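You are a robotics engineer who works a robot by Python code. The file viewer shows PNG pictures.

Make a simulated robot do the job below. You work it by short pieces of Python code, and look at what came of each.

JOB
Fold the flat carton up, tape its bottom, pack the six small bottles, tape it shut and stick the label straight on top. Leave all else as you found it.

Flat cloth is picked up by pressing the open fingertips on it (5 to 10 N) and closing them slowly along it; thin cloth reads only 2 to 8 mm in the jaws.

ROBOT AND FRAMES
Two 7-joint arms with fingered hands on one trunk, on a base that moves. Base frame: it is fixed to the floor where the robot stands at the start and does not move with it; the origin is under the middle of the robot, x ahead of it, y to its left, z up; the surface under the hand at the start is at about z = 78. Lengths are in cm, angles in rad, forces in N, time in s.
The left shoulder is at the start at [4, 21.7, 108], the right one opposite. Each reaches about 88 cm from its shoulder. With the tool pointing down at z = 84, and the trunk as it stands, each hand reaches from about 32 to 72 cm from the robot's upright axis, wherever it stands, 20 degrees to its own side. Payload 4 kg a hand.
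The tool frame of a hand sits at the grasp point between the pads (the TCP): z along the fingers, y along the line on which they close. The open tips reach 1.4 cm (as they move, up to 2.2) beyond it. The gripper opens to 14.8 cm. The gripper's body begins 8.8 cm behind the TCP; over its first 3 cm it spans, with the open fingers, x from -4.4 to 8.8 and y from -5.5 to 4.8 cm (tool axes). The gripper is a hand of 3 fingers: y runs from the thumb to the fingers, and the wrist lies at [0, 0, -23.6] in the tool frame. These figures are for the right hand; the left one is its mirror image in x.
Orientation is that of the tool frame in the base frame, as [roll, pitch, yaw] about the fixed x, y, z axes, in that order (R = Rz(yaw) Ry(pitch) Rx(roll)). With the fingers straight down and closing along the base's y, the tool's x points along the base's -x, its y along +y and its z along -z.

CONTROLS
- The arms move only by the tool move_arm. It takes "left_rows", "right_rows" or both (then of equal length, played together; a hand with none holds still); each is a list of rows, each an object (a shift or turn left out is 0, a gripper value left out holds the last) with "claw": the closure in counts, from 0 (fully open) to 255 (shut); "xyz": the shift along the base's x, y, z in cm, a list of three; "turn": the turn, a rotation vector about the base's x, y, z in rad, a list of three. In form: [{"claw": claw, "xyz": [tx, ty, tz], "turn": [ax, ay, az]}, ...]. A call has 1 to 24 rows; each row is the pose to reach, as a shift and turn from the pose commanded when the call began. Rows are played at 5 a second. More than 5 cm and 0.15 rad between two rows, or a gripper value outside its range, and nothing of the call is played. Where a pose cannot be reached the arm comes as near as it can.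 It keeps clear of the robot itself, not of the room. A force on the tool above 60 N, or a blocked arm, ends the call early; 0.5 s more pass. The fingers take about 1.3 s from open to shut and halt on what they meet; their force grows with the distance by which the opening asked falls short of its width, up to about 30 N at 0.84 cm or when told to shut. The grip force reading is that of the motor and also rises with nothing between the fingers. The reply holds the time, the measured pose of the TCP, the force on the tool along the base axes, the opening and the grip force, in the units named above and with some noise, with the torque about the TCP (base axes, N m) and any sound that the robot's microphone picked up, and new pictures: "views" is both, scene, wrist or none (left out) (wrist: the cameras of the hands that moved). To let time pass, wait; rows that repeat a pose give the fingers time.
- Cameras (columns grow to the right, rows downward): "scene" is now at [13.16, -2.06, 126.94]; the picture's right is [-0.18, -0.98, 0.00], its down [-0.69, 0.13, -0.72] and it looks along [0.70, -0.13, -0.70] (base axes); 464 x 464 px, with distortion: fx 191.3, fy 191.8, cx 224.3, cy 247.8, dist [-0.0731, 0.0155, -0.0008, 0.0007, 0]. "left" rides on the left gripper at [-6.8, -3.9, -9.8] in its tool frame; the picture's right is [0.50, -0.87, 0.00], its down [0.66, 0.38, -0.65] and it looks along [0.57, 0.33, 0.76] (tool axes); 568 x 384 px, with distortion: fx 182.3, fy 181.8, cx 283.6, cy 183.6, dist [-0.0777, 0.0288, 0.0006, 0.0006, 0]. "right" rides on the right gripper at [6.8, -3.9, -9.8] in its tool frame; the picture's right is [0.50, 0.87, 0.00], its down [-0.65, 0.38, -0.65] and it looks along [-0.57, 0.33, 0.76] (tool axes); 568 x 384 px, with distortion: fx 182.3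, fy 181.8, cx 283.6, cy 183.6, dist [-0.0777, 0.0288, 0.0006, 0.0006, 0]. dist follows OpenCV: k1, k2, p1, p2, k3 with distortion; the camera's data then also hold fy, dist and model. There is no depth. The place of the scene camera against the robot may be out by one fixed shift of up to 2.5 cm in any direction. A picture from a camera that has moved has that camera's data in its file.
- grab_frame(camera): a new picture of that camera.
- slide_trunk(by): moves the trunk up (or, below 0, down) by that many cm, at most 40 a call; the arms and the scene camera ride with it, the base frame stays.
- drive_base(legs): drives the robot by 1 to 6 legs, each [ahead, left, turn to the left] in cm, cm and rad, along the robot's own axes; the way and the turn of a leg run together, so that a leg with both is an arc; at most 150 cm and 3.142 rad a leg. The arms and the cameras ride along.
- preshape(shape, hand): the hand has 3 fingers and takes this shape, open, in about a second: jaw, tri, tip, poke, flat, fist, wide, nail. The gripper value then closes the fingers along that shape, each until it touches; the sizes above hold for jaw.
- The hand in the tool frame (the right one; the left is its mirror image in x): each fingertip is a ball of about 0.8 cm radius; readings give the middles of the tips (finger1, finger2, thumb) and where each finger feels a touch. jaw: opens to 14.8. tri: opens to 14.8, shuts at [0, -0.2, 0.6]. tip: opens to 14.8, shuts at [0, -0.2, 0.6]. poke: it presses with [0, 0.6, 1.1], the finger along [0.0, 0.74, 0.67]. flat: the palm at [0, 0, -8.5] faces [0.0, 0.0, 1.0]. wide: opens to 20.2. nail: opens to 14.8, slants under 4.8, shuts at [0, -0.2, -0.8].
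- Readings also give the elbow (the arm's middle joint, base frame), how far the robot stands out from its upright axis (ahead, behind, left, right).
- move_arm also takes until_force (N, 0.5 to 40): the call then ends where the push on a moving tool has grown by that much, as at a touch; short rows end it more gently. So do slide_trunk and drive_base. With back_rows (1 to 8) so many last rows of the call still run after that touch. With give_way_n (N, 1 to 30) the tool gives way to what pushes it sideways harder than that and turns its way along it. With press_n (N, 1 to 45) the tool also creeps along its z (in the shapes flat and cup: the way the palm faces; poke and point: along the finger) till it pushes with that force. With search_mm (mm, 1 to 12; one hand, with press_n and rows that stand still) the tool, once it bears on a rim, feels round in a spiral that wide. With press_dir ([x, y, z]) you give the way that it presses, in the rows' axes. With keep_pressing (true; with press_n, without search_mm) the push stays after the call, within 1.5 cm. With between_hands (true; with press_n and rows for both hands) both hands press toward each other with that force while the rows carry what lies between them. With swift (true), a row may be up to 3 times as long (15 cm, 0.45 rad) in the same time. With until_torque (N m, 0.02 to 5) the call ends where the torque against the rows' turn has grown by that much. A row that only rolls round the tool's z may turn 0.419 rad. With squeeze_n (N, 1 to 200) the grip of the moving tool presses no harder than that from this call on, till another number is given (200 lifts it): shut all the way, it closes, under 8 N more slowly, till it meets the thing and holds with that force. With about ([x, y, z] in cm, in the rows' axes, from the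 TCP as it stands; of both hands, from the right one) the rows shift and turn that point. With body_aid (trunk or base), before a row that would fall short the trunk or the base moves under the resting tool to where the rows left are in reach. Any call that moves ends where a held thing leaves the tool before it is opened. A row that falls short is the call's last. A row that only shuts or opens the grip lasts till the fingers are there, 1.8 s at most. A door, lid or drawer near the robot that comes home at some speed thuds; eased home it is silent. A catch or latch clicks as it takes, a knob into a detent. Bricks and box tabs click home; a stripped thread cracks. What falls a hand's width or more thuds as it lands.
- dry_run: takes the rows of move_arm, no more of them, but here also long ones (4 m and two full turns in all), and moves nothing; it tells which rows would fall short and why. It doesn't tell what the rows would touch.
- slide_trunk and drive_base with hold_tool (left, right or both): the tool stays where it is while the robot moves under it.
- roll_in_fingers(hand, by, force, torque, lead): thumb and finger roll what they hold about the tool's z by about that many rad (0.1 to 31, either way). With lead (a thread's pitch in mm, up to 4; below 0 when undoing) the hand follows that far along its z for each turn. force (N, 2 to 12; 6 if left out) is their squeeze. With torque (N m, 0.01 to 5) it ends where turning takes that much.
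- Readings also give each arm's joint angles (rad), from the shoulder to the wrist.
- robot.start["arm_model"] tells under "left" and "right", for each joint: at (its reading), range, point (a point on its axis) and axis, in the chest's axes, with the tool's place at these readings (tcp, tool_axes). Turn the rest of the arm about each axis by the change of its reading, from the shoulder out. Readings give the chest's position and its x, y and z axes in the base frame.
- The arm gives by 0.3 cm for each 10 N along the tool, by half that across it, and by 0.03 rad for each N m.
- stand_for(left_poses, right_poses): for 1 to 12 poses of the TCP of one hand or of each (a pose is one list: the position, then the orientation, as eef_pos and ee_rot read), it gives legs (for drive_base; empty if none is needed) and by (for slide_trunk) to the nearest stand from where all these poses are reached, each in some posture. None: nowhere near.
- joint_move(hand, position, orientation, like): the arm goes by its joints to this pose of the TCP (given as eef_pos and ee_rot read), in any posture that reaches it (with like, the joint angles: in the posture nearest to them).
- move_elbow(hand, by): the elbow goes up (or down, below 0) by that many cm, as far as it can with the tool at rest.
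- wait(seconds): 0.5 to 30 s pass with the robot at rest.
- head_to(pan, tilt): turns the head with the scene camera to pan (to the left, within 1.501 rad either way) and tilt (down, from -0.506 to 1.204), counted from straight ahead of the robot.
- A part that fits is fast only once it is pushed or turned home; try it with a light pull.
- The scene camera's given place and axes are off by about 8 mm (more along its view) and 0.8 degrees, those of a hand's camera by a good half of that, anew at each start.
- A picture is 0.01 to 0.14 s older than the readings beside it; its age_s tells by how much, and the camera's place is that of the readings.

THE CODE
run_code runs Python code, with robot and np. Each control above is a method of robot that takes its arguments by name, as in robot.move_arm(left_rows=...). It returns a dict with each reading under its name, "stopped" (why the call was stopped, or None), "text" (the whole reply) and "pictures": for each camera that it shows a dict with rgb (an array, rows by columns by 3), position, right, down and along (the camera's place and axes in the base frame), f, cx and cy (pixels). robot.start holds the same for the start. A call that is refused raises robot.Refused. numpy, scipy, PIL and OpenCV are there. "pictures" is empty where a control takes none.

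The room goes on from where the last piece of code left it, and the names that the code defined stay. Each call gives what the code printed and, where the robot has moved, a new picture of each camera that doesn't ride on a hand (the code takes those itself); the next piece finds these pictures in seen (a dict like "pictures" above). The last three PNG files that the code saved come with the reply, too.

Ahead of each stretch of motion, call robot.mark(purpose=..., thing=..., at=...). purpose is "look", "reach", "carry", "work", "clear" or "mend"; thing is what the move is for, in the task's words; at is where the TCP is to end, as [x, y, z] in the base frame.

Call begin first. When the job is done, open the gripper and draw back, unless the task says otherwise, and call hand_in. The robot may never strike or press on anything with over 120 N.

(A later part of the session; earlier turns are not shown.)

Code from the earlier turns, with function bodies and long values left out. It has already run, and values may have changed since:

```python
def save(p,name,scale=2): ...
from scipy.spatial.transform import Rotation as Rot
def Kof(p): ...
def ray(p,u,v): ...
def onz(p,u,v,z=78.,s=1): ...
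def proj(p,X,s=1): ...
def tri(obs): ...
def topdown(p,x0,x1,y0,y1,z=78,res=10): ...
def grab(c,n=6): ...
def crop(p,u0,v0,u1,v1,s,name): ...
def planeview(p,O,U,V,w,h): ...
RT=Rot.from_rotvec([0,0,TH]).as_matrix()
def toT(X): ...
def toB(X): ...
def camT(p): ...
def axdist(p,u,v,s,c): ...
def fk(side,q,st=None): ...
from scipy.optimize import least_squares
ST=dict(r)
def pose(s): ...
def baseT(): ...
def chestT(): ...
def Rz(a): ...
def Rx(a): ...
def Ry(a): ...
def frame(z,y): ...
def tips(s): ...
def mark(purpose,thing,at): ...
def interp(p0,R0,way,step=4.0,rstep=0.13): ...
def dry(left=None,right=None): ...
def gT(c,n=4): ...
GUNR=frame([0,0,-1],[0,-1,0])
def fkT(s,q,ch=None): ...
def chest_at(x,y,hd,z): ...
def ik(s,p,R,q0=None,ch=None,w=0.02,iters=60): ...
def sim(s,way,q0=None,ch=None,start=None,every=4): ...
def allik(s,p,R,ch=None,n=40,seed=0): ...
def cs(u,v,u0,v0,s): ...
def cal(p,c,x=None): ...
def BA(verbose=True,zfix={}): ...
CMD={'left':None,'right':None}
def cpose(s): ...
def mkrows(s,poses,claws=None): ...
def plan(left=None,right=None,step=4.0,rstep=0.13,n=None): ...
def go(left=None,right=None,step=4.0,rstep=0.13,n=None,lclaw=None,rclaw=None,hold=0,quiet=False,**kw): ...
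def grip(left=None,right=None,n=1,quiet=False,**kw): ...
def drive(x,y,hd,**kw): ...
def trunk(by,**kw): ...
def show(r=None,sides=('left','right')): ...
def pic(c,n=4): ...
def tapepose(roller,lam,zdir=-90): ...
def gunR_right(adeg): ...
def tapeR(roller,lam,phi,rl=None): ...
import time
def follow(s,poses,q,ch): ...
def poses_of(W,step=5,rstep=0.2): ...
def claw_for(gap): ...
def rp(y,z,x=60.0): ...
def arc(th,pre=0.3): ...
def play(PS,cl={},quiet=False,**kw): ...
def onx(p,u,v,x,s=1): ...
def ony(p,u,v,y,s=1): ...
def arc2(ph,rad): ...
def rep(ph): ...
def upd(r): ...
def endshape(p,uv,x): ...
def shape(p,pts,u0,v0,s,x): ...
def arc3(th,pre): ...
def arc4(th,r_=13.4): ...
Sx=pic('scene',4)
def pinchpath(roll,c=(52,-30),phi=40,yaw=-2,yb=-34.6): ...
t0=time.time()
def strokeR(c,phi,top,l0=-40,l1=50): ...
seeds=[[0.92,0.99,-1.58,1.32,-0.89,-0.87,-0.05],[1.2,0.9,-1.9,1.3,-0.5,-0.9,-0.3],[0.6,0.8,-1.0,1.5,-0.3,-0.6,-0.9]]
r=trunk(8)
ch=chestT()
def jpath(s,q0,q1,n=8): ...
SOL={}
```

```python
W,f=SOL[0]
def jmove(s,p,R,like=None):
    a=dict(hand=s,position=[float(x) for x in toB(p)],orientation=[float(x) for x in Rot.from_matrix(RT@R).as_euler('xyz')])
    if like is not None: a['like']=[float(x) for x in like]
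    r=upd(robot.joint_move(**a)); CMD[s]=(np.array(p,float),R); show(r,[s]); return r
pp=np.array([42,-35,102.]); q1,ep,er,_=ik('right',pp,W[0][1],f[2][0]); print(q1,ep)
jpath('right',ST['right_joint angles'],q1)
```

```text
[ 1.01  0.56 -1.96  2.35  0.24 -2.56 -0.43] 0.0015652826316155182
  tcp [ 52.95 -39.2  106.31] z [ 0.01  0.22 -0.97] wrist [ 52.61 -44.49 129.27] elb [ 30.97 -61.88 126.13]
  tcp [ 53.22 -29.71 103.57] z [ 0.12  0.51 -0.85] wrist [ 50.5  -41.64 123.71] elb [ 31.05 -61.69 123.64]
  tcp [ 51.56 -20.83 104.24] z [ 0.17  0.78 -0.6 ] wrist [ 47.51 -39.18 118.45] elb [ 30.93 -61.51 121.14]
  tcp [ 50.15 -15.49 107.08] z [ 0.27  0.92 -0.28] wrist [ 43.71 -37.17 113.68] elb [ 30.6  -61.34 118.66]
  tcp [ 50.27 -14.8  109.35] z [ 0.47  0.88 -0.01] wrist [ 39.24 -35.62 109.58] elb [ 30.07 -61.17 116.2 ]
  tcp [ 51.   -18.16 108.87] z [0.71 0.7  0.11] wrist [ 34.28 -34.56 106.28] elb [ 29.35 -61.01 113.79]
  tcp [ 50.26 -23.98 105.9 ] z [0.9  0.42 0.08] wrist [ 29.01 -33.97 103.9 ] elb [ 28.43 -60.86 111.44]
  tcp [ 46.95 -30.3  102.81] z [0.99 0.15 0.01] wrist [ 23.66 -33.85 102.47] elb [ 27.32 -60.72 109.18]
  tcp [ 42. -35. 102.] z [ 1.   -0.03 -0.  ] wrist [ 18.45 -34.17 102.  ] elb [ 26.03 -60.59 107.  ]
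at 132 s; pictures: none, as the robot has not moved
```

```python
Rp=W[0][1]
def pit(a): return Rz(-2)@Ry(a)@Rz(2)@Rp
pp=np.array([44.5,-35,101.])
q1,ep,er,_=ik('right',pp,pit(45),[1.2,0.6,-1.9,2.2,0.9,-2.2,-1.0]); print(q1,ep)
W2=[(pp,pit(45)),(np.array([44.6,-34.8,93.5]),pit(42)),(np.array([48.5,-34.7,92.6]),pit(15)),(np.array([51,-34.6,92.6]),Rp)]+W[2:]
f=follow('right',poses_of(W2,3,0.12),q1,ch); print(f[0]); print(f[2][::3]); print(f[1][::3])
jpath('right',ST['right_joint angles'],q1)
```

```text
[ 1.3   0.62 -1.56  2.37  1.29 -2.18 -0.7 ] 2.095195444199311e-05
0.1412405448615197
[[ 1.3   0.62 -1.56  2.37  1.29 -2.18 -0.7 ]
 [ 1.09  0.61 -1.67  2.27  0.84 -2.05 -0.77]
 [ 1.    0.58 -1.81  2.13  0.31 -2.   -0.69]
 [ 0.96  0.51 -1.92  1.84 -0.08 -1.98 -0.52]
 [ 1.1   0.54 -1.87  1.97  0.09 -1.93 -0.66]
 [ 1.31  0.56 -1.77  2.12  0.61 -1.82 -0.93]
 [ 1.54  0.52 -1.7   2.03  1.14 -1.65 -1.22]
 [ 1.61  0.42 -1.69  1.69  1.58 -1.51 -1.66]
 [ 1.6   0.23 -1.67  1.17  2.04 -1.66 -2.09]]
[[ 29.62 -62.28 116.98]
 [ 27.27 -61.99 110.57]
 [ 26.07 -60.99 107.45]
 [ 26.02 -58.6  105.29]
 [ 28.17 -59.69 109.6 ]
 [ 30.69 -60.22 116.47]
 [ 32.54 -58.88 123.87]
 [ 33.89 -55.64 126.28]
 [ 35.63 -48.71 126.18]]
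  tcp [ 52.95 -39.2  106.31] z [ 0.01  0.22 -0.97] wrist [ 52.61 -44.49 129.27] elb [ 30.97 -61.88 126.13]
  tcp [ 51.58 -28.08 108.17] z [ 0.05  0.59 -0.8 ] wrist [ 50.45 -42.03 127.12] elb [ 30.95 -61.93 124.97]
  tcp [ 49.59 -19.28 113.76] z [ 0.07  0.87 -0.48] wrist [ 47.92 -39.87 125.1 ] elb [ 30.89 -61.98 123.81]
  tcp [ 49.63 -15.12 120.11] z [ 0.19  0.97 -0.13] wrist [ 45.06 -38.02 123.25] elb [ 30.79 -62.03 122.65]
  tcp [ 52.24 -15.39 122.98] z [0.44 0.9  0.06] wrist [ 41.93 -36.53 121.61] elb [ 30.64 -62.08 121.5 ]
  tcp [ 55.   -18.51 120.08] z [ 0.7   0.72 -0.01] wrist [ 38.58 -35.4  120.2 ] elb [ 30.45 -62.13 120.35]
  tcp [ 54.71 -23.24 112.84] z [ 0.83  0.49 -0.26] wrist [ 35.07 -34.67 119.07] elb [ 30.21 -62.18 119.22]
  tcp [ 50.46 -29.03 105.33] z [ 0.81  0.23 -0.55] wrist [ 31.47 -34.34 118.22] elb [ 29.94 -62.23 118.09]
  tcp [ 44.5 -35.  101. ] z [ 0.71 -0.02 -0.71] wrist [ 27.85 -34.41 117.66] elb [ 29.62 -62.28 116.98]
at 132 s; pictures: none, as the robot has not moved
```

```python
mark('reach','carton',[53.6,-34.6,92.6])
r=jmove('right',pp,pit(45),q1)
Rq=pic('right',4); save(Rq,'r.png',2)
r=dry(right=W2[1:])
```

```text
right p [ 44.47 -35.02 101.03] z [ 0.71 -0.02 -0.71] y [-0.71  0.02 -0.71] F [ 0.9  -0.09  1.5 ] M [-0.01 -0.03  0.01] gap 8.01 grip 0.1
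    q [ 1.32  0.62 -1.59  2.39  1.29 -2.18 -0.68] elbow [ 29.53 -62.56 117.67]
every row is in reach
right fingertips at the last pose, as now bent (base frame): [[63.6, -18.5, 97.6], [58.6, -12.0, 97.6], [66.8, -10.9, 97.6]]
at 138 s; pictures: scene, r.png
```

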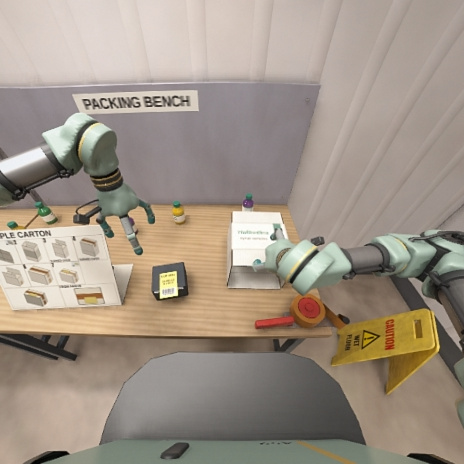

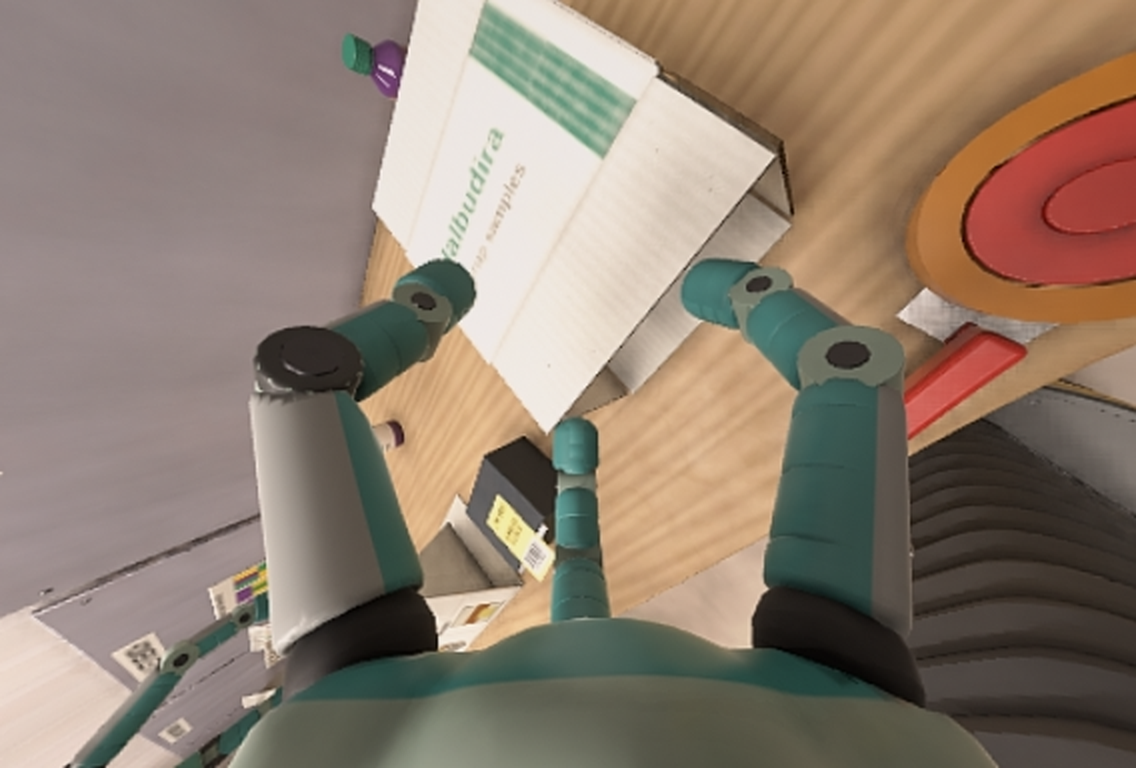

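```python
a,e1=tri([(Rq,776,154,2),(Sx,*cs(633,594,150,150,5))]); b_,e2=tri([(Rq,547,432,2),(Sx,*cs(264,584,150,150,5))]); print(a,e1,b_,e2)
for uv in [(776,154),(547,432),(660,75),(490,362)]: print(onz(Rq,*uv,92.7,2))
print(onz(Rq,791,222,78.3,2),onz(Rq,632,392,78.3,2))
```

```text
[ 46.34 -44.4   92.45] [0.20688487314762027, 0.20688487314759202] [ 46.65 -23.76  92.89] [0.3535795187354875, 0.35357951873549864]
[ 46.36 -44.19  92.7 ]
[ 47.05 -23.24  92.7 ]
[ 53.46 -44.49  92.7 ]
[ 54.48 -23.2   92.7 ]
[ 46.52 -42.79  78.3 ] [ 47.13 -22.19  78.3 ]
at 138 s; pictures: none, as the robot has not moved
```

```python
yb=-34.0
r=go(right=[(np.array([44.8,yb,93.5]),pit(42)),(np.array([48.5,yb,92.4]),pit(15)),(np.array([51,yb,92.2]),Rp),(np.array([54.2,yb,92.2]),Rp)],step=2.5,rstep=0.11,rclaw=claw_for(5),hold=1)
save(pic('right',3),'r0.png',2)
if not r['stopped'] and not any(ST.get('right_touch') or []):
    r=grip(right=255,squeeze_n=18); print(tips('right'))
save(pic('right',3),'r.png',2)
```

```text
right p [ 54.28 -34.02  92.13] z [ 1.   -0.04  0.  ] y [ 0.  0. -1.] F [-0.36 -0.23  0.5 ] M [ 0.02 -0.01 -0.01] gap 5.01 grip 0.0
    q [ 1.02  0.46 -1.96  1.75 -0.04 -1.94 -0.47] elbow [ 27.58 -57.05 106.67]
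  > left_mean force: [0.08, 0.01, 0.15]
  > right_mean force: [0.4, -0.1, 0.83]
  > right_touch: [-, -, [-0.07, -0.78, 0.43]]
right p [ 54.27 -33.95  92.36] z [ 1.   -0.04  0.  ] y [ 0.  0. -1.] F [ 0.92 -0.92  2.7 ] M [-0.02  0.    0.02] gap 0.72 grip 17.7
    q [ 1.02  0.46 -1.96  1.75 -0.04 -1.94 -0.47] elbow [ 27.58 -57.05 106.67]
[[ 54.71 -34.45  92.21]
 [ 54.74 -33.48  92.25]
 [ 54.72 -34.    93.67]]
at 144 s; pictures: scene, r0.png, r.png
```

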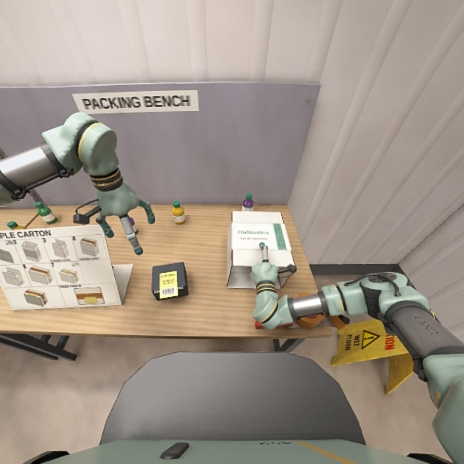

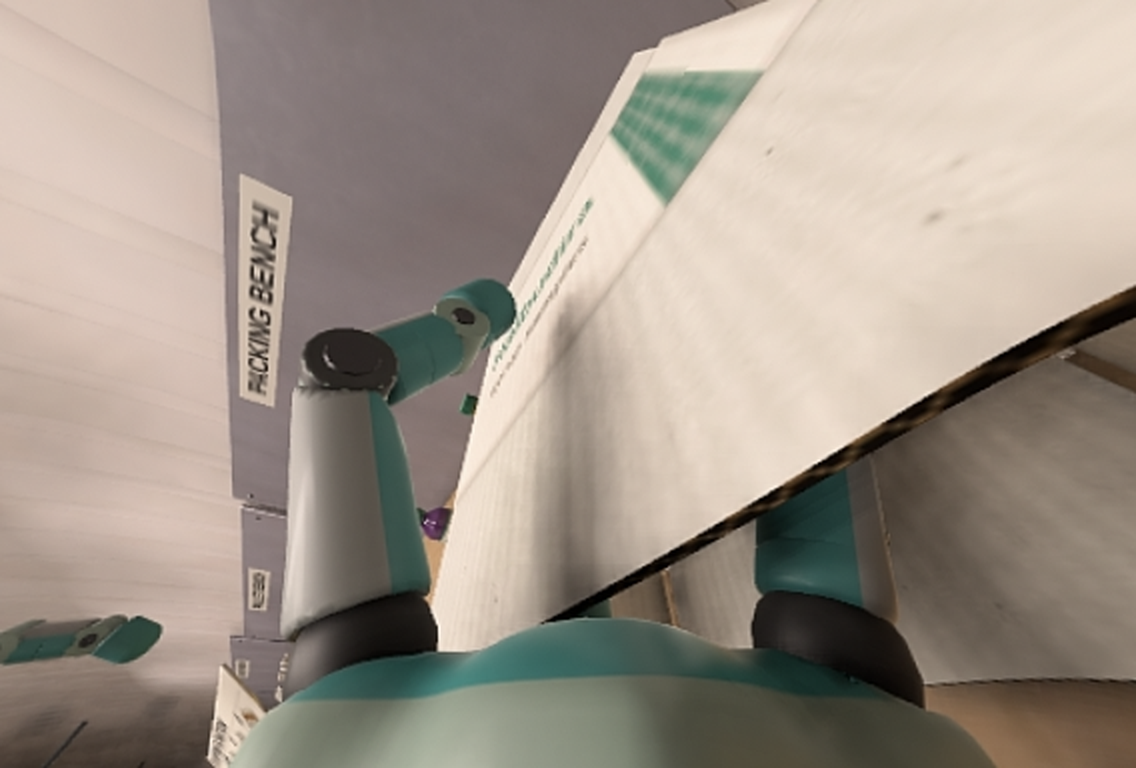

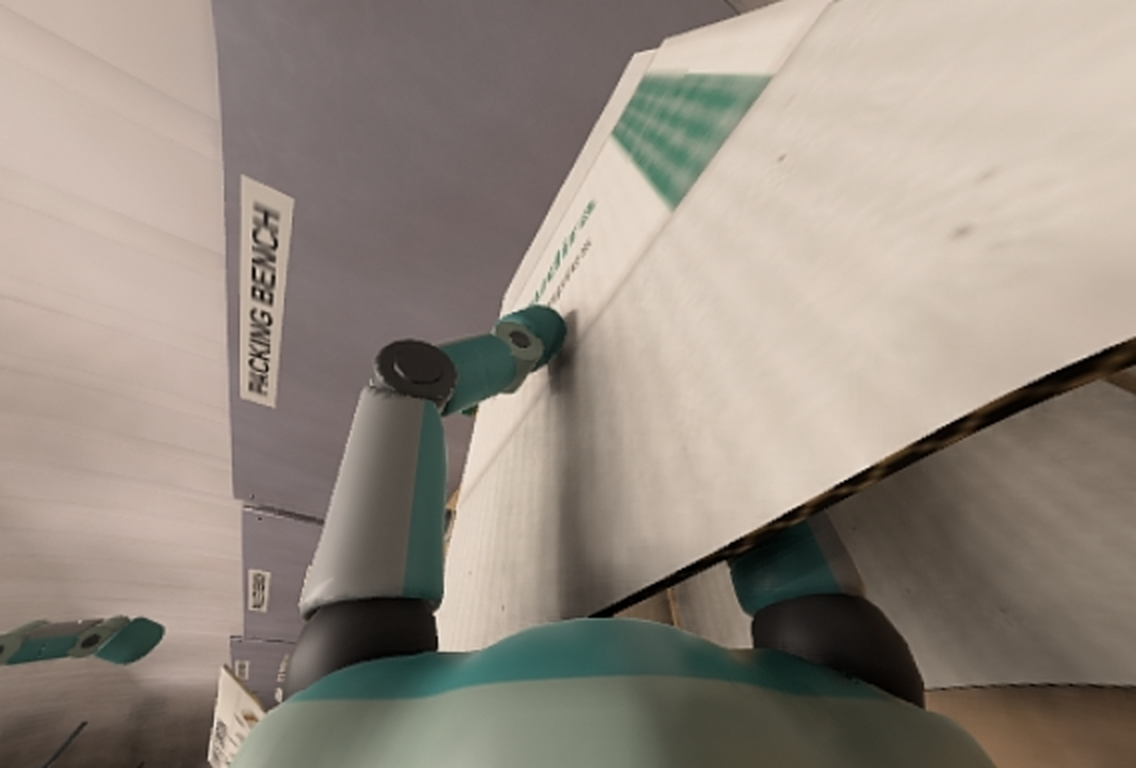

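```python
mark('carry','carton',[58.6,-26.9,98.2])
r=go(right=[(np.array([54.2,yb,93.7]),Rp)],step=0.5,hold=2); print(ST['right_fingertips'])
save(pic('right',3),'r.png',2); Sx=pic('scene',4); crop(Sx,190,180,350,340,6,'c1.png')
```

```text
> left_mean force: [0.03, -0.12, 0.24]
  > right_mean force: [-0.14, -0.27, -1.4]
  > right_touch: [-, -, [0.0, -0.8, 0.53]]
right p [ 54.23 -33.9   93.52] z [ 1.   -0.04 -0.  ] y [-0.  0. -1.] F [-0.93  0.41 -0.8 ] M [ 0.05  0.07 -0.01] gap 0.65 grip 17.9
    q [ 1.04  0.47 -1.95  1.8  -0.02 -1.95 -0.5 ] elbow [ 27.7  -57.71 107.35]
[[0.48, 0.15, 0.46], [-0.47, 0.18, 0.48], [0.03, -1.31, 0.46]]
at 145 s; pictures: scene, r.png, c1.png
```

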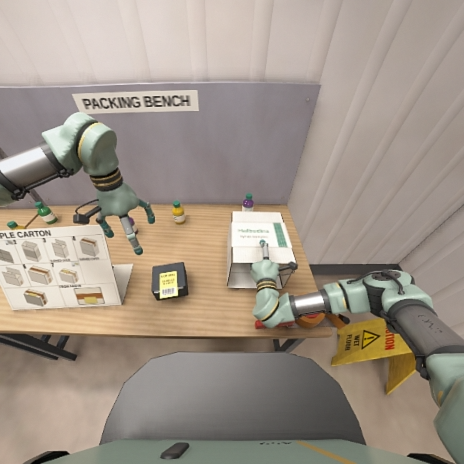

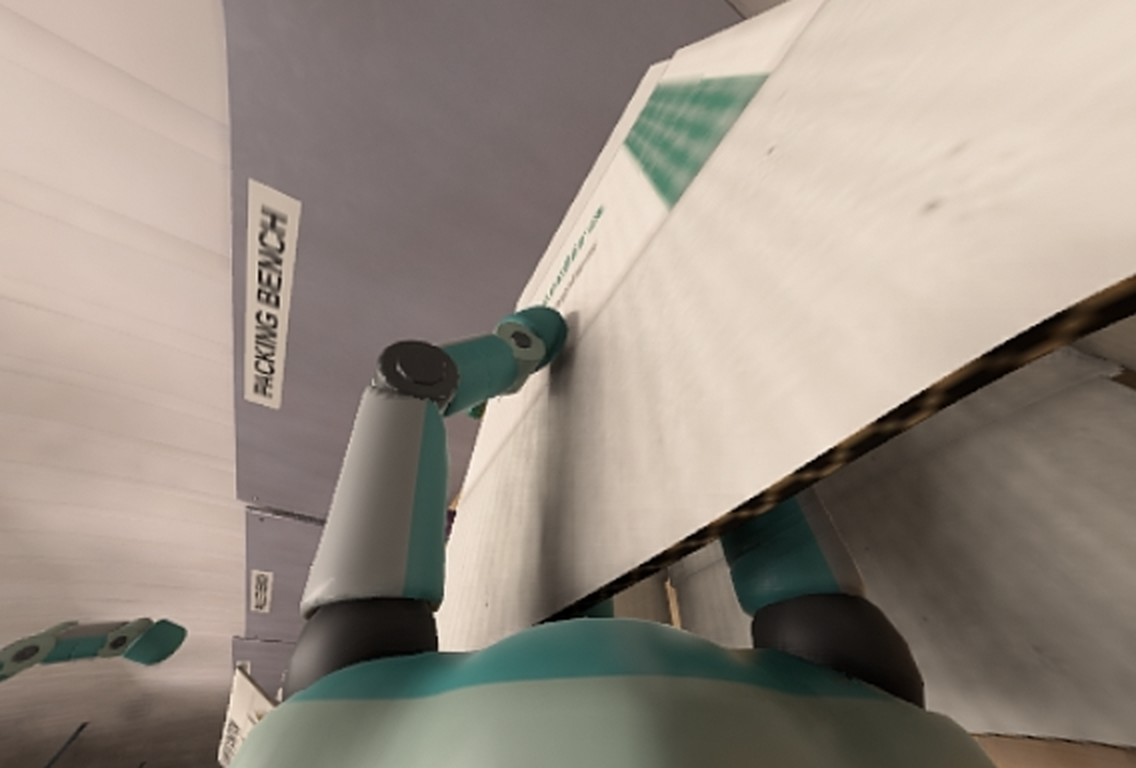

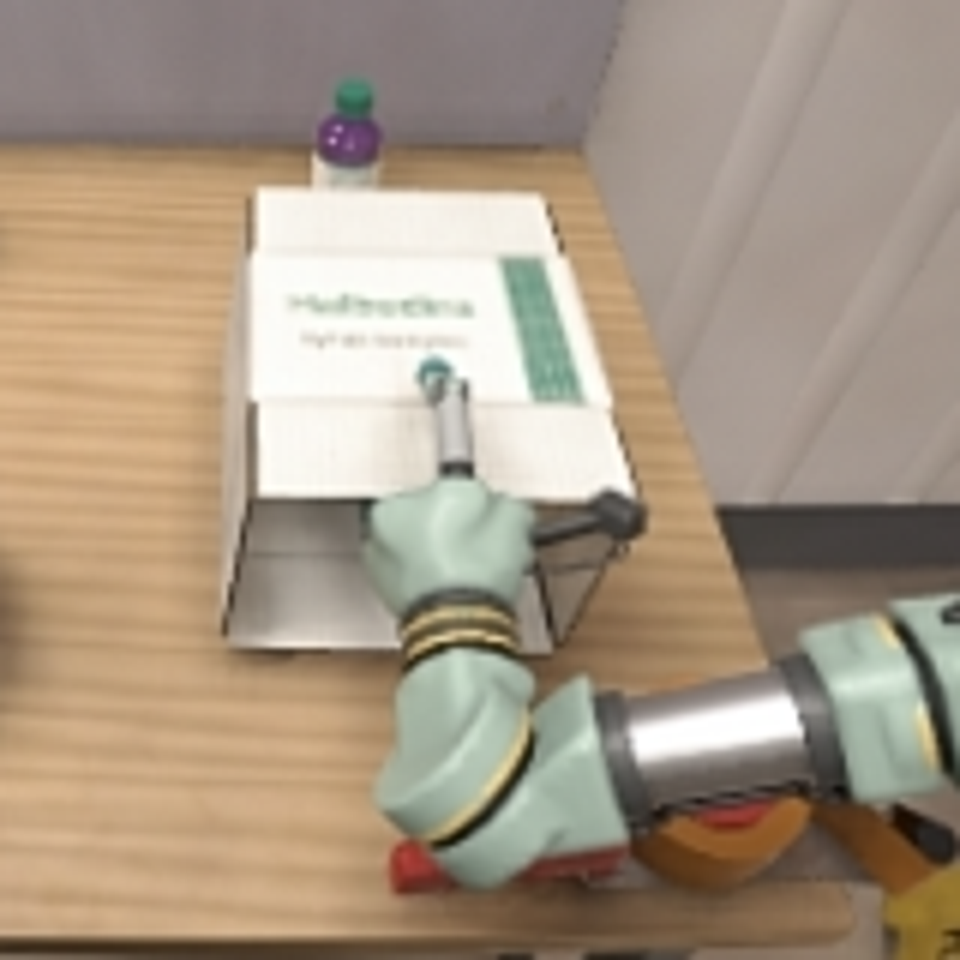

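```python
def hang(a,yaw): return Rz(yaw)@Ry(a)@frame([1,0,0],[0,0,-1])
PHI=25; e=Rz(PHI)@np.array([1,0,0]); pe=np.array([52,-30,98.4])+6.8*e
way=[(np.array([54,yb,98]),hang(8,-1)),(np.array([54,-33,103]),hang(28,4)),(np.array([55.5,-31,105.5]),hang(55,13)),(np.array([57.5,-28.5,104]),hang(78,21)),(pe+[0,0,2.5],hang(90,PHI))]
r=dry(right=way+[(pe,hang(90,PHI))])
if 'fall short' not in r['text']:
    r=go(right=way,step=3,rstep=0.09,hold=2)
    save(pic('right',3),'r.png',2); Sx=pic('scene',4); crop(Sx,170,170,340,340,6,'c1.png'); save(pic('left',3),'l.png',2)
```

```text
every row is in reach
right fingertips at the last pose, as now bent (base frame): [[62.8, -14.5, 97.9], [62.2, -13.8, 98.0], [63.6, -13.3, 97.9]]
  > left_mean force: [0.16, -0.21, -0.1]
  > right_mean force: [0.04, -0.04, -0.96]
  > right_touch: [-, -, [0.05, -0.72, 0.44]]
right p [ 58.25 -27.14 100.87] z [ 0.  0. -1.] y [-0.91 -0.42 -0.  ] F [ 1.06  0.18 -1.6 ] M [ 0.03 -0.08  0.03] gap 0.67 grip 17.9
    q [ 1.63  0.12 -1.74  0.92  2.27 -1.78 -2.24] elbow [ 35.7  -44.82 127.  ]
at 150 s; pictures: scene, r.png, c1.png, l.png
```

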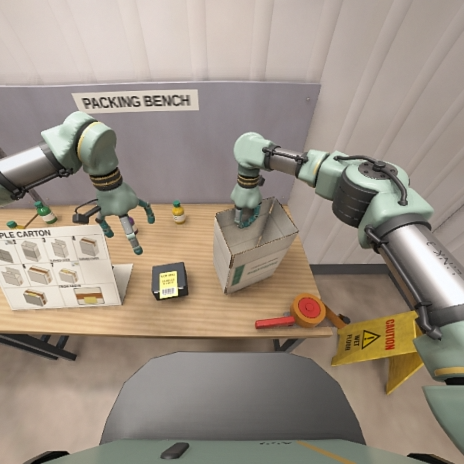

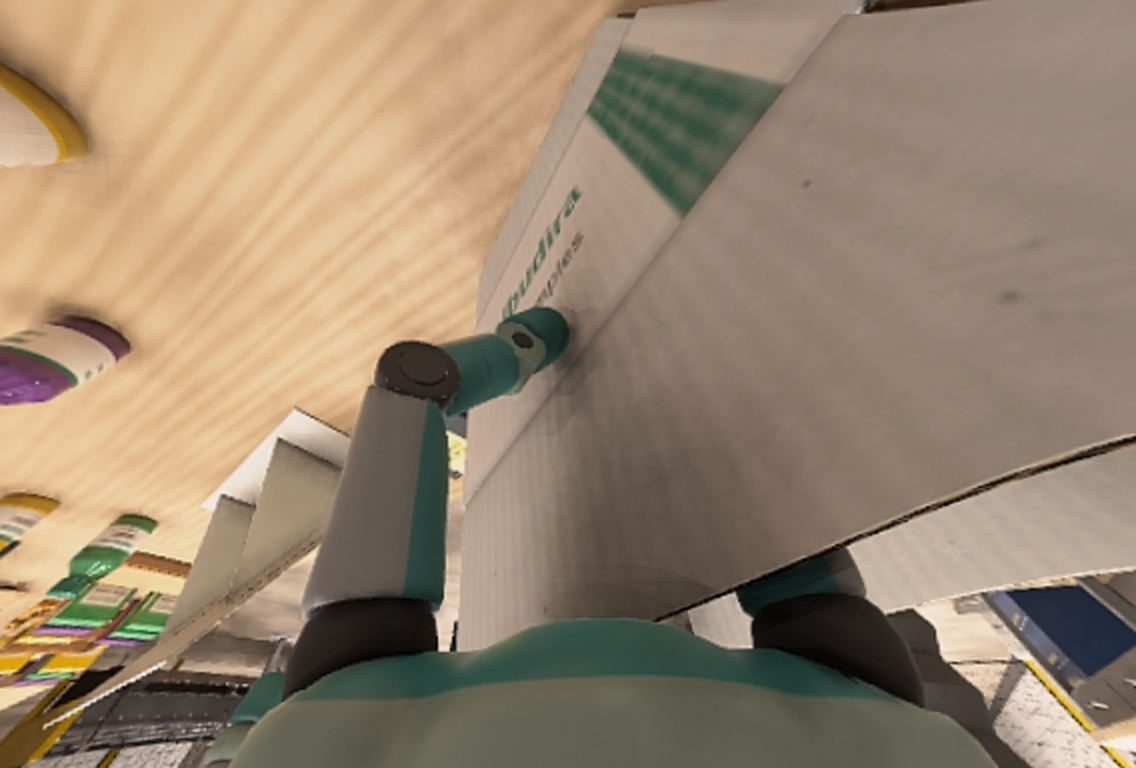

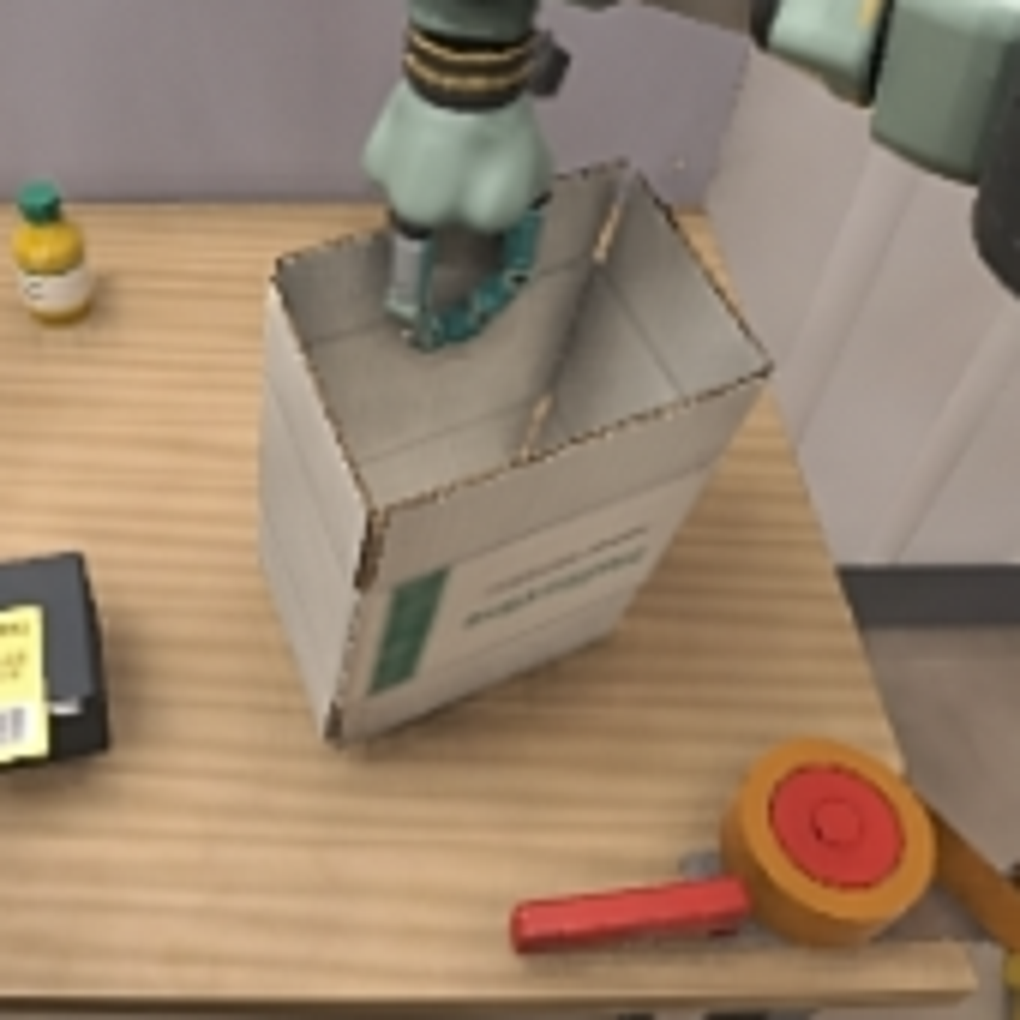

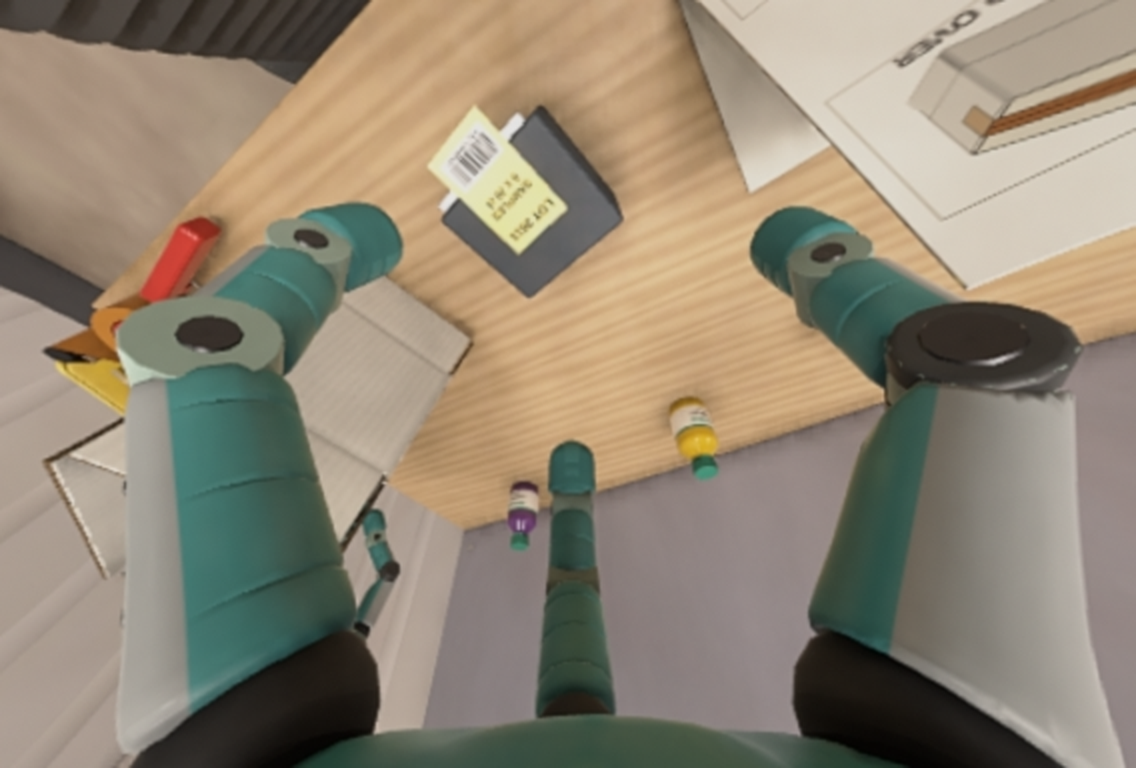

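```python
BW,BL_,BH,FL=14.4,21.2,13.6,7.1
def boxcorners(x,hs):
    c=np.array([x[0],x[1],x[2]]); R=Rz(x[3])@Ry(x[4])@Rx(x[5]); sk=np.radians(x[6])
    a=np.array([0,BL_/2,0]); b=np.array([np.cos(sk),-np.sin(sk),0])*BW/2   # b points to the far long wall
    return [c+R@(sa*a+sb*b+[0,0,h]) for sa,sb,h in hs]
def fitbox(obs,x0,fix={}):
    def res(x):
        o=[]
        for p,(u,v,s),h in obs: o+=list((proj(p,boxcorners(x,[h])[0],s)[0]-[u,v])/s)
        for i,val in fix.items(): o.append((x[i]-val)*20)
        return o
    s_=least_squares(res,x0); print('box',s_.x,'rms',np.sqrt(np.mean(s_.fun**2)).round(2)); return s_.x
c6=lambda u,v: cs(u,v,170,170,6)
x=fitbox([(Sx,c6(277,265),(1,1,27.8)),(Sx,c6(632,166),(-1,1,27.8)),(Sx,c6(772,371),(-1,-1,27.8)),(Sx,c6(375,512),(1,-1,27.8)),(Sx,c6(330,742),(1,-1,0)),(Sx,c6(612,635),(-1,-1,0)),(Sx,c6(260,555),(1,1,0))],[52,-30,80,25,0,0,5])
print(np.array(boxcorners(x,[(1,1,0),(1,-1,0),(-1,1,0),(-1,-1,0)])))
```

```text
box [ 53.99 -28.4   80.18  24.66  -7.97   0.58   5.6 ] rms 0.45
[[ 56.3  -16.45  81.27]
 [ 42.81 -21.1   79.3 ]
 [ 65.17 -35.7   81.06]
 [ 51.68 -40.35  79.09]]
at 150 s; pictures: none, as the robot has not moved
```

```python
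Rh=hang(97.5,PHI)
r=go(right=[(pe+[0,0,1.0],Rh)],step=1,rstep=0.04,hold=1)
r=go(right=[(pe+[0,0,-0.1],Rh)],step=0.3,hold=3)
Sx=pic('scene',4); crop(Sx,170,170,340,340,6,'c1.png')
```

```text
> right_touch: [-, -, [0.01, -0.62, 0.59]]
right p [ 58.44 -27.08  99.4 ] z [-0.12 -0.06 -0.99] y [-0.9  -0.42  0.13] F [-0.16 -0.27 -2.  ] M [ 0.01 -0.04  0.01] gap 0.67 grip 17.9
    q [ 1.57 -0.07 -1.74  0.5   2.38 -1.98 -2.37] elbow [ 35.49 -37.83 124.93]
  > left_mean force: [-0.03, -0.42, -0.07]
  > right_mean force: [-0.49, 0.16, 1.35]
  > right_touch: [-, -, [-0.02, -0.77, 0.54]]
right p [ 58.48 -27.01  98.42] z [-0.12 -0.06 -0.99] y [-0.9  -0.42  0.13] F [-0.9   1.02  1.8 ] M [ 0.02 -0.04  0.  ] gap 0.67 grip 17.5
    q [ 1.56 -0.07 -1.73  0.49  2.36 -1.97 -2.38] elbow [ 35.07 -38.18 124.23]
at 153 s; pictures: scene, c1.png
```

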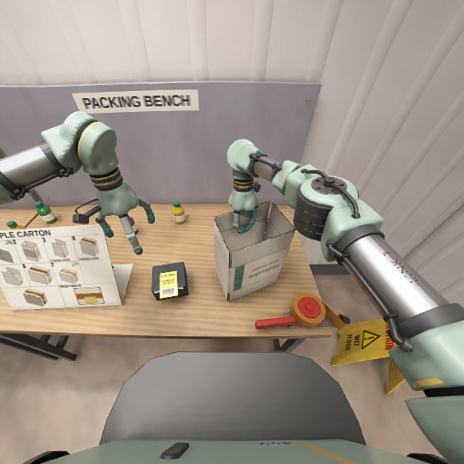

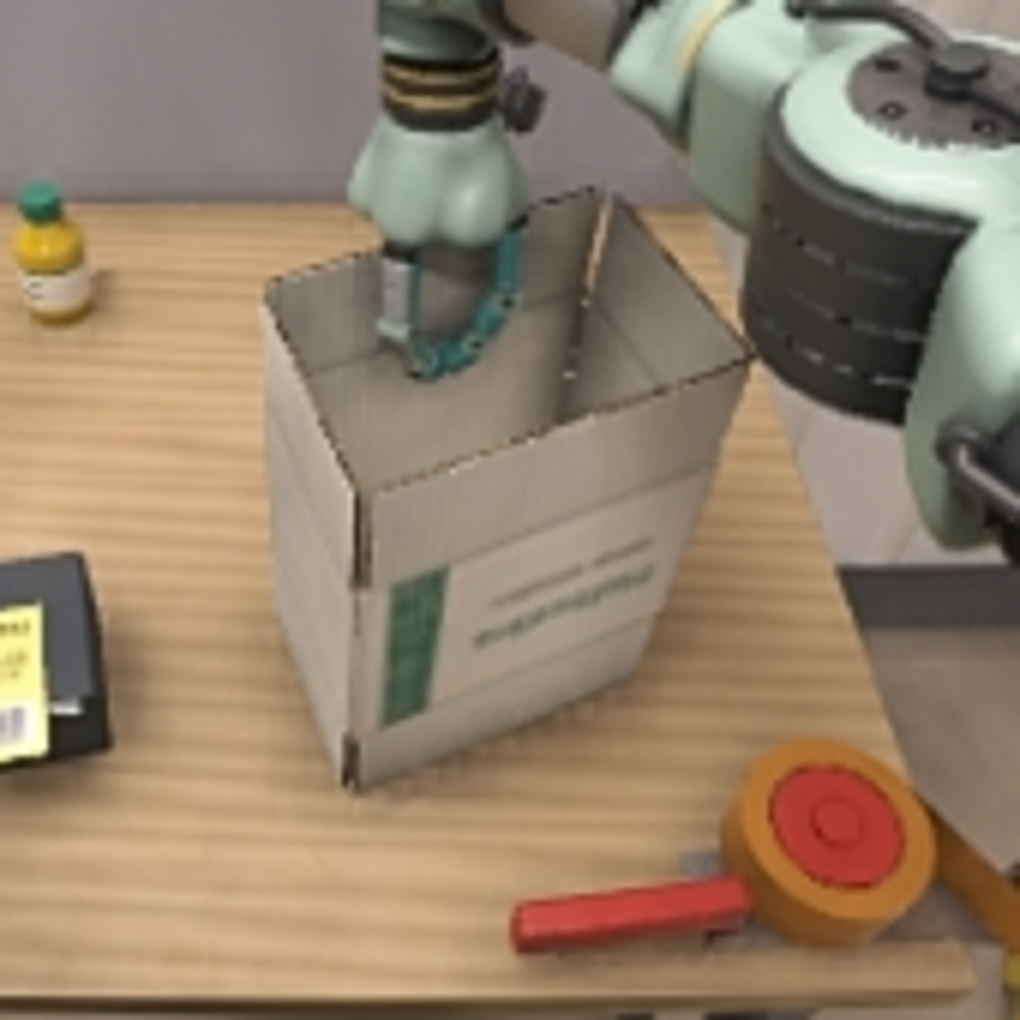

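```python
mark('clear','carton',[59,-44,112])
r=grip(right=claw_for(5.5),squeeze_n=200,quiet=True)
RSR=Rz(-30)@hang(90,PHI); RSL=Rz(-35)@GUNR
r=go(right=[(pe+[-0.3,0,4],hang(93,PHI)),(pe+[-0.3,0,11],hang(90,PHI)),(np.array([60.5,-48.5,111]),RSR)],left=[(np.array([43,-10.5,109]),RSL)],lclaw=0,step=3.5,hold=1)
Sx=pic('scene',4); crop(Sx,170,170,340,340,6,'c1.png'); Lq=pic('left',3); save(Lq,'l.png',2); Rq=pic('right',3); save(Rq,'r.png',2)
```

```text
left p [ 42.8  -10.43 109.14] z [-0.  0. -1.] y [-0.57 -0.82 -0.  ] F [-0.16  0.65  0.5 ] M [-0.02  0.02 -0.01] gap 14.68 grip 0.0
    q [ 1.68  0.52 -1.49  1.82 -2.15  2.08  1.57] elbow [ 32.16  15.18 129.59]
right p [ 60.39 -48.63 111.03] z [-0.  0. -1.] y [-1.    0.09  0.  ] F [ 1.07 -0.75  0.4 ] M [-0.05 -0.02  0.02] gap 5.46 grip 0.1
    q [ 1.81  0.43 -1.8   0.83  2.46 -1.97 -2.03] elbow [ 32.85 -55.79 132.79]
at 159 s; pictures: scene, c1.png, l.png, r.png
```

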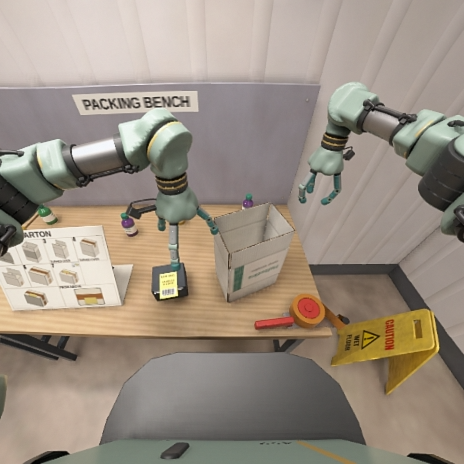

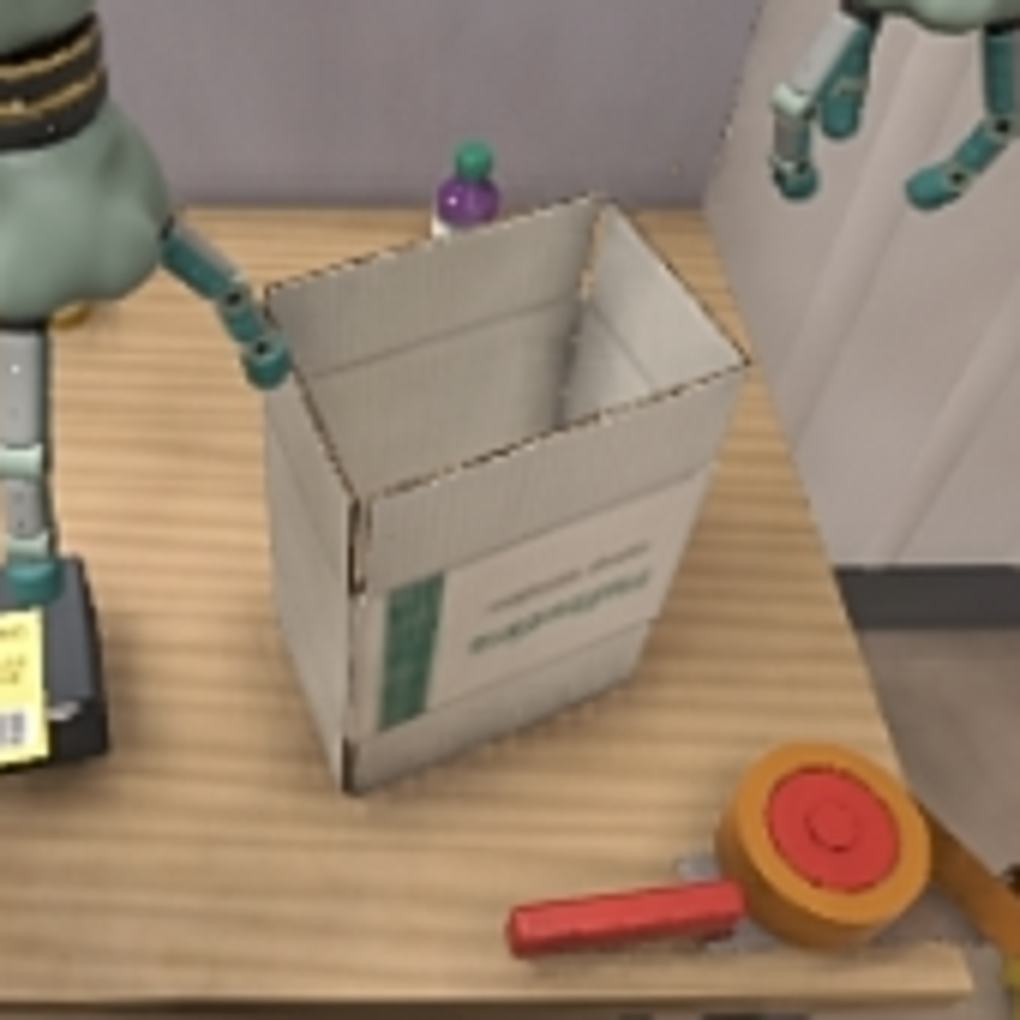

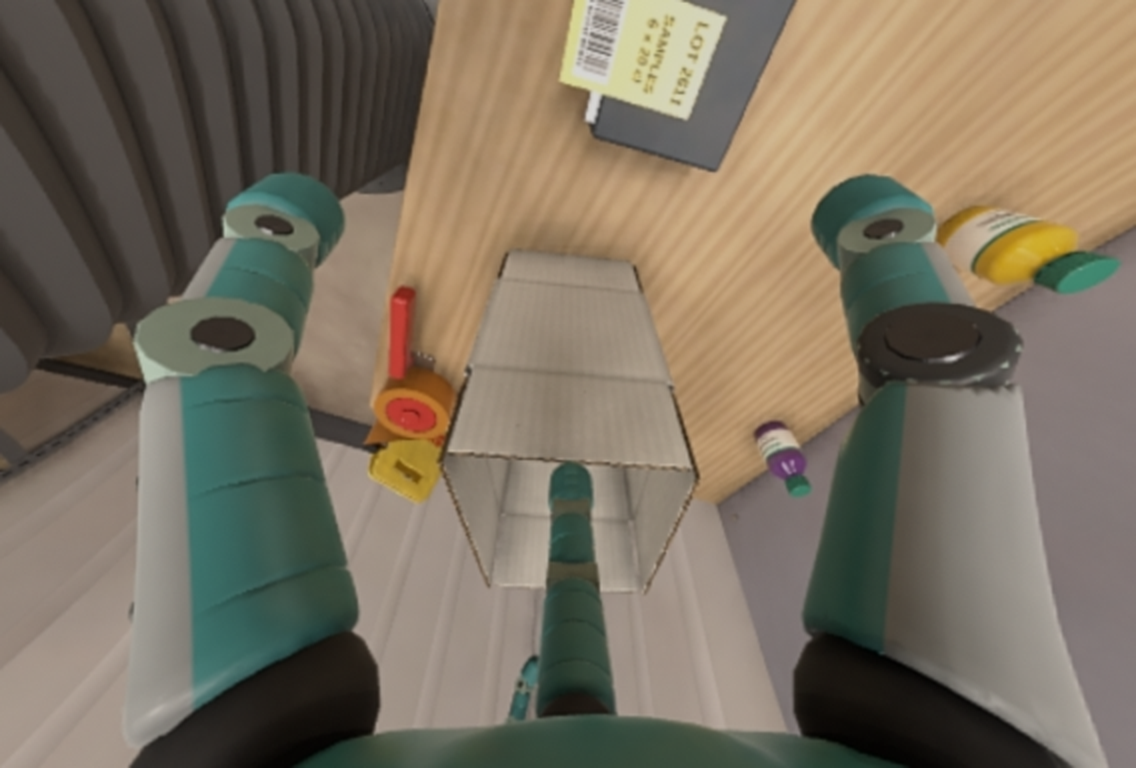

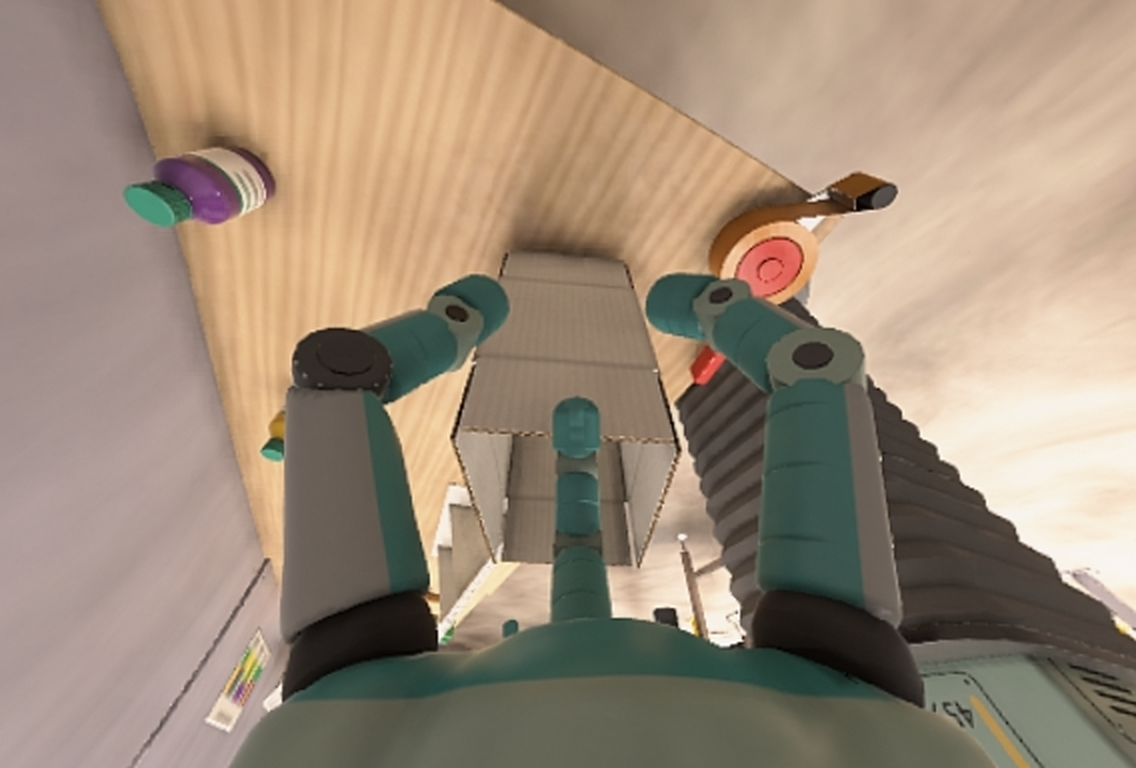

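```python
def T2(*o):
    X,e=tri(o); print(X,np.round(e,2)); return X
ln=T2((Lq,447,454,2),(Rq,633,564,2),(Sx,*c6(355,498)))
lf=T2((Lq,692,470,2),(Rq,503,561,2),(Sx,*c6(267,297)))
rn=T2((Rq,676,443,2),(Lq,494,586,2),(Sx,*c6(748,358)))
rf=T2((Rq,455,430,2),(Lq,642,591,2),(Sx,*c6(606,203)))
for p,uv in ((Lq,(507,252)),(Lq,(633,264)),(Rq,(626,263)),(Rq,(508,252))): print(onz(p,*uv,78.05,2))
def onplane(p,u,v,s,P0,n):
    o,d_=ray(p,(u+.5)/s-.5,(v+.5)/s-.5); return o+d_*((np.array(P0)-o)@n)/(d_@n)
nl=np.cross(lf-ln,[0,0,1]); nr=np.cross(rf-rn,[0,0,1])
print([onplane(Lq,*uv,2,ln,nl) for uv in ((471,367),(670,385),(502,276),(639,290))],[onplane(Rq,*uv,2,rn,nr) for uv in ((655,371),(476,358))])
```

```text
[ 41.08 -22.17 105.9 ] [0.17 0.15 0.14]
[ 54.39 -17.59 106.01] [0.44 0.29 0.34]
[ 49.93 -41.64 106.22] [0.11 0.1  0.12]
[ 63.45 -36.67 105.97] [0.15 0.36 0.42]
[ 40.68 -22.03  78.05]
[ 54.57 -17.02  78.05]
[ 49.55 -41.28  78.05]
[ 63.48 -36.51  78.05]
[array([ 40.79, -22.27,  98.07]), array([ 55.01, -17.38,  98.13]), array([ 40.97, -22.21,  83.52]), array([ 54.76, -17.47,  83.43])] [array([ 50.08, -41.58,  99.21]), array([ 63.42, -36.68,  98.9 ])]
at 159 s; pictures: none, as the robot has not moved
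```

```python
HZ=98.8
HL=np.array([47.7,-19.8,HZ]); HR=np.array([56.6,-39.1,HZ]); din=Rz(-67)@np.array([1,0,0]); up=np.array([0,0,1.])
TIPL=np.array([7.1,4.1,0.6]); TIPR=np.array([-7.1,4.1,0.6])
def flap_tip(H,inn,al,rho=5.5,off=1.05):
    a=np.radians(al); return H+rho*(np.sin(a)*inn+np.cos(a)*up)+off*(-np.cos(a)*inn+np.sin(a)*up)
def sl(al,rho=5.5): return (flap_tip(HL,din,al,rho)-RSL@TIPL,RSL)
def sr(al,rho=5.5): return (flap_tip(HR,-din,al,rho)-RSR@TIPR,RSR)
print(RSL@TIPL,RSR@TIPR,sl(-10)[0],sr(-10)[0])
mark('reach','short bottom flaps',sl(-10)[0])
r=go(left=[(sl(-14)[0]+[0,0,3],RSL),sl(-10)],right=[(sr(-14)[0]+[0,0,5],RSR),sr(-10)],rclaw=0,step=1.5,n=7,quiet=True)
mark('work','short bottom flaps',sl(90)[0])
als=[0,10,20,30,40,50,60,70,80,80,80]
r=play({'left':[sl(a) for a in als],'right':[sr(a) for a in als]})
Sx=pic('scene',4); crop(Sx,170,170,340,340,6,'c1.png'); Lq=pic('left',3); save(Lq,'l.png',2); Rq=pic('right',3); save(Rq,'r.png',2)
```

```text
[ 3.46 -7.43 -0.6 ] [-3.47  7.43 -0.6 ] [ 43.46 -10.54 104.63] [ 60.84 -48.36 104.63]
  > left_mean force: [-0.03, 0.82, 2.96]
  > left_touch: [-, [7.87, 4.8, 0.86], -]
  > right_mean force: [0.12, -1.06, 2.73]
  > right_touch: [-, [-8.22, 4.4, 0.92], -]
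left p [ 46.34 -17.25 101.61] z [ 0.01 -0.01 -1.  ] y [-0.57 -0.82  0.  ] F [ 0.79 -0.58  3.4 ] M [-0.3  -0.13  0.08] gap 14.73 grip 0.0
    q [ 1.55  0.33 -1.52  1.62 -2.23  1.95  1.61] elbow [ 34.73   8.92 124.45]
right p [ 57.86 -41.48 101.65] z [-0.    0.01 -1.  ] y [-1.    0.08  0.  ] F [-0.52 -0.5   2.9 ] M [0.32 0.16 0.06] gap 14.78 grip 0.2
    q [ 1.7   0.43 -1.84  1.1   2.31 -1.71 -1.9 ] elbow [ 33.28 -55.77 128.68]
at 164 s; pictures: scene, c1.png, l.png, r.png
```

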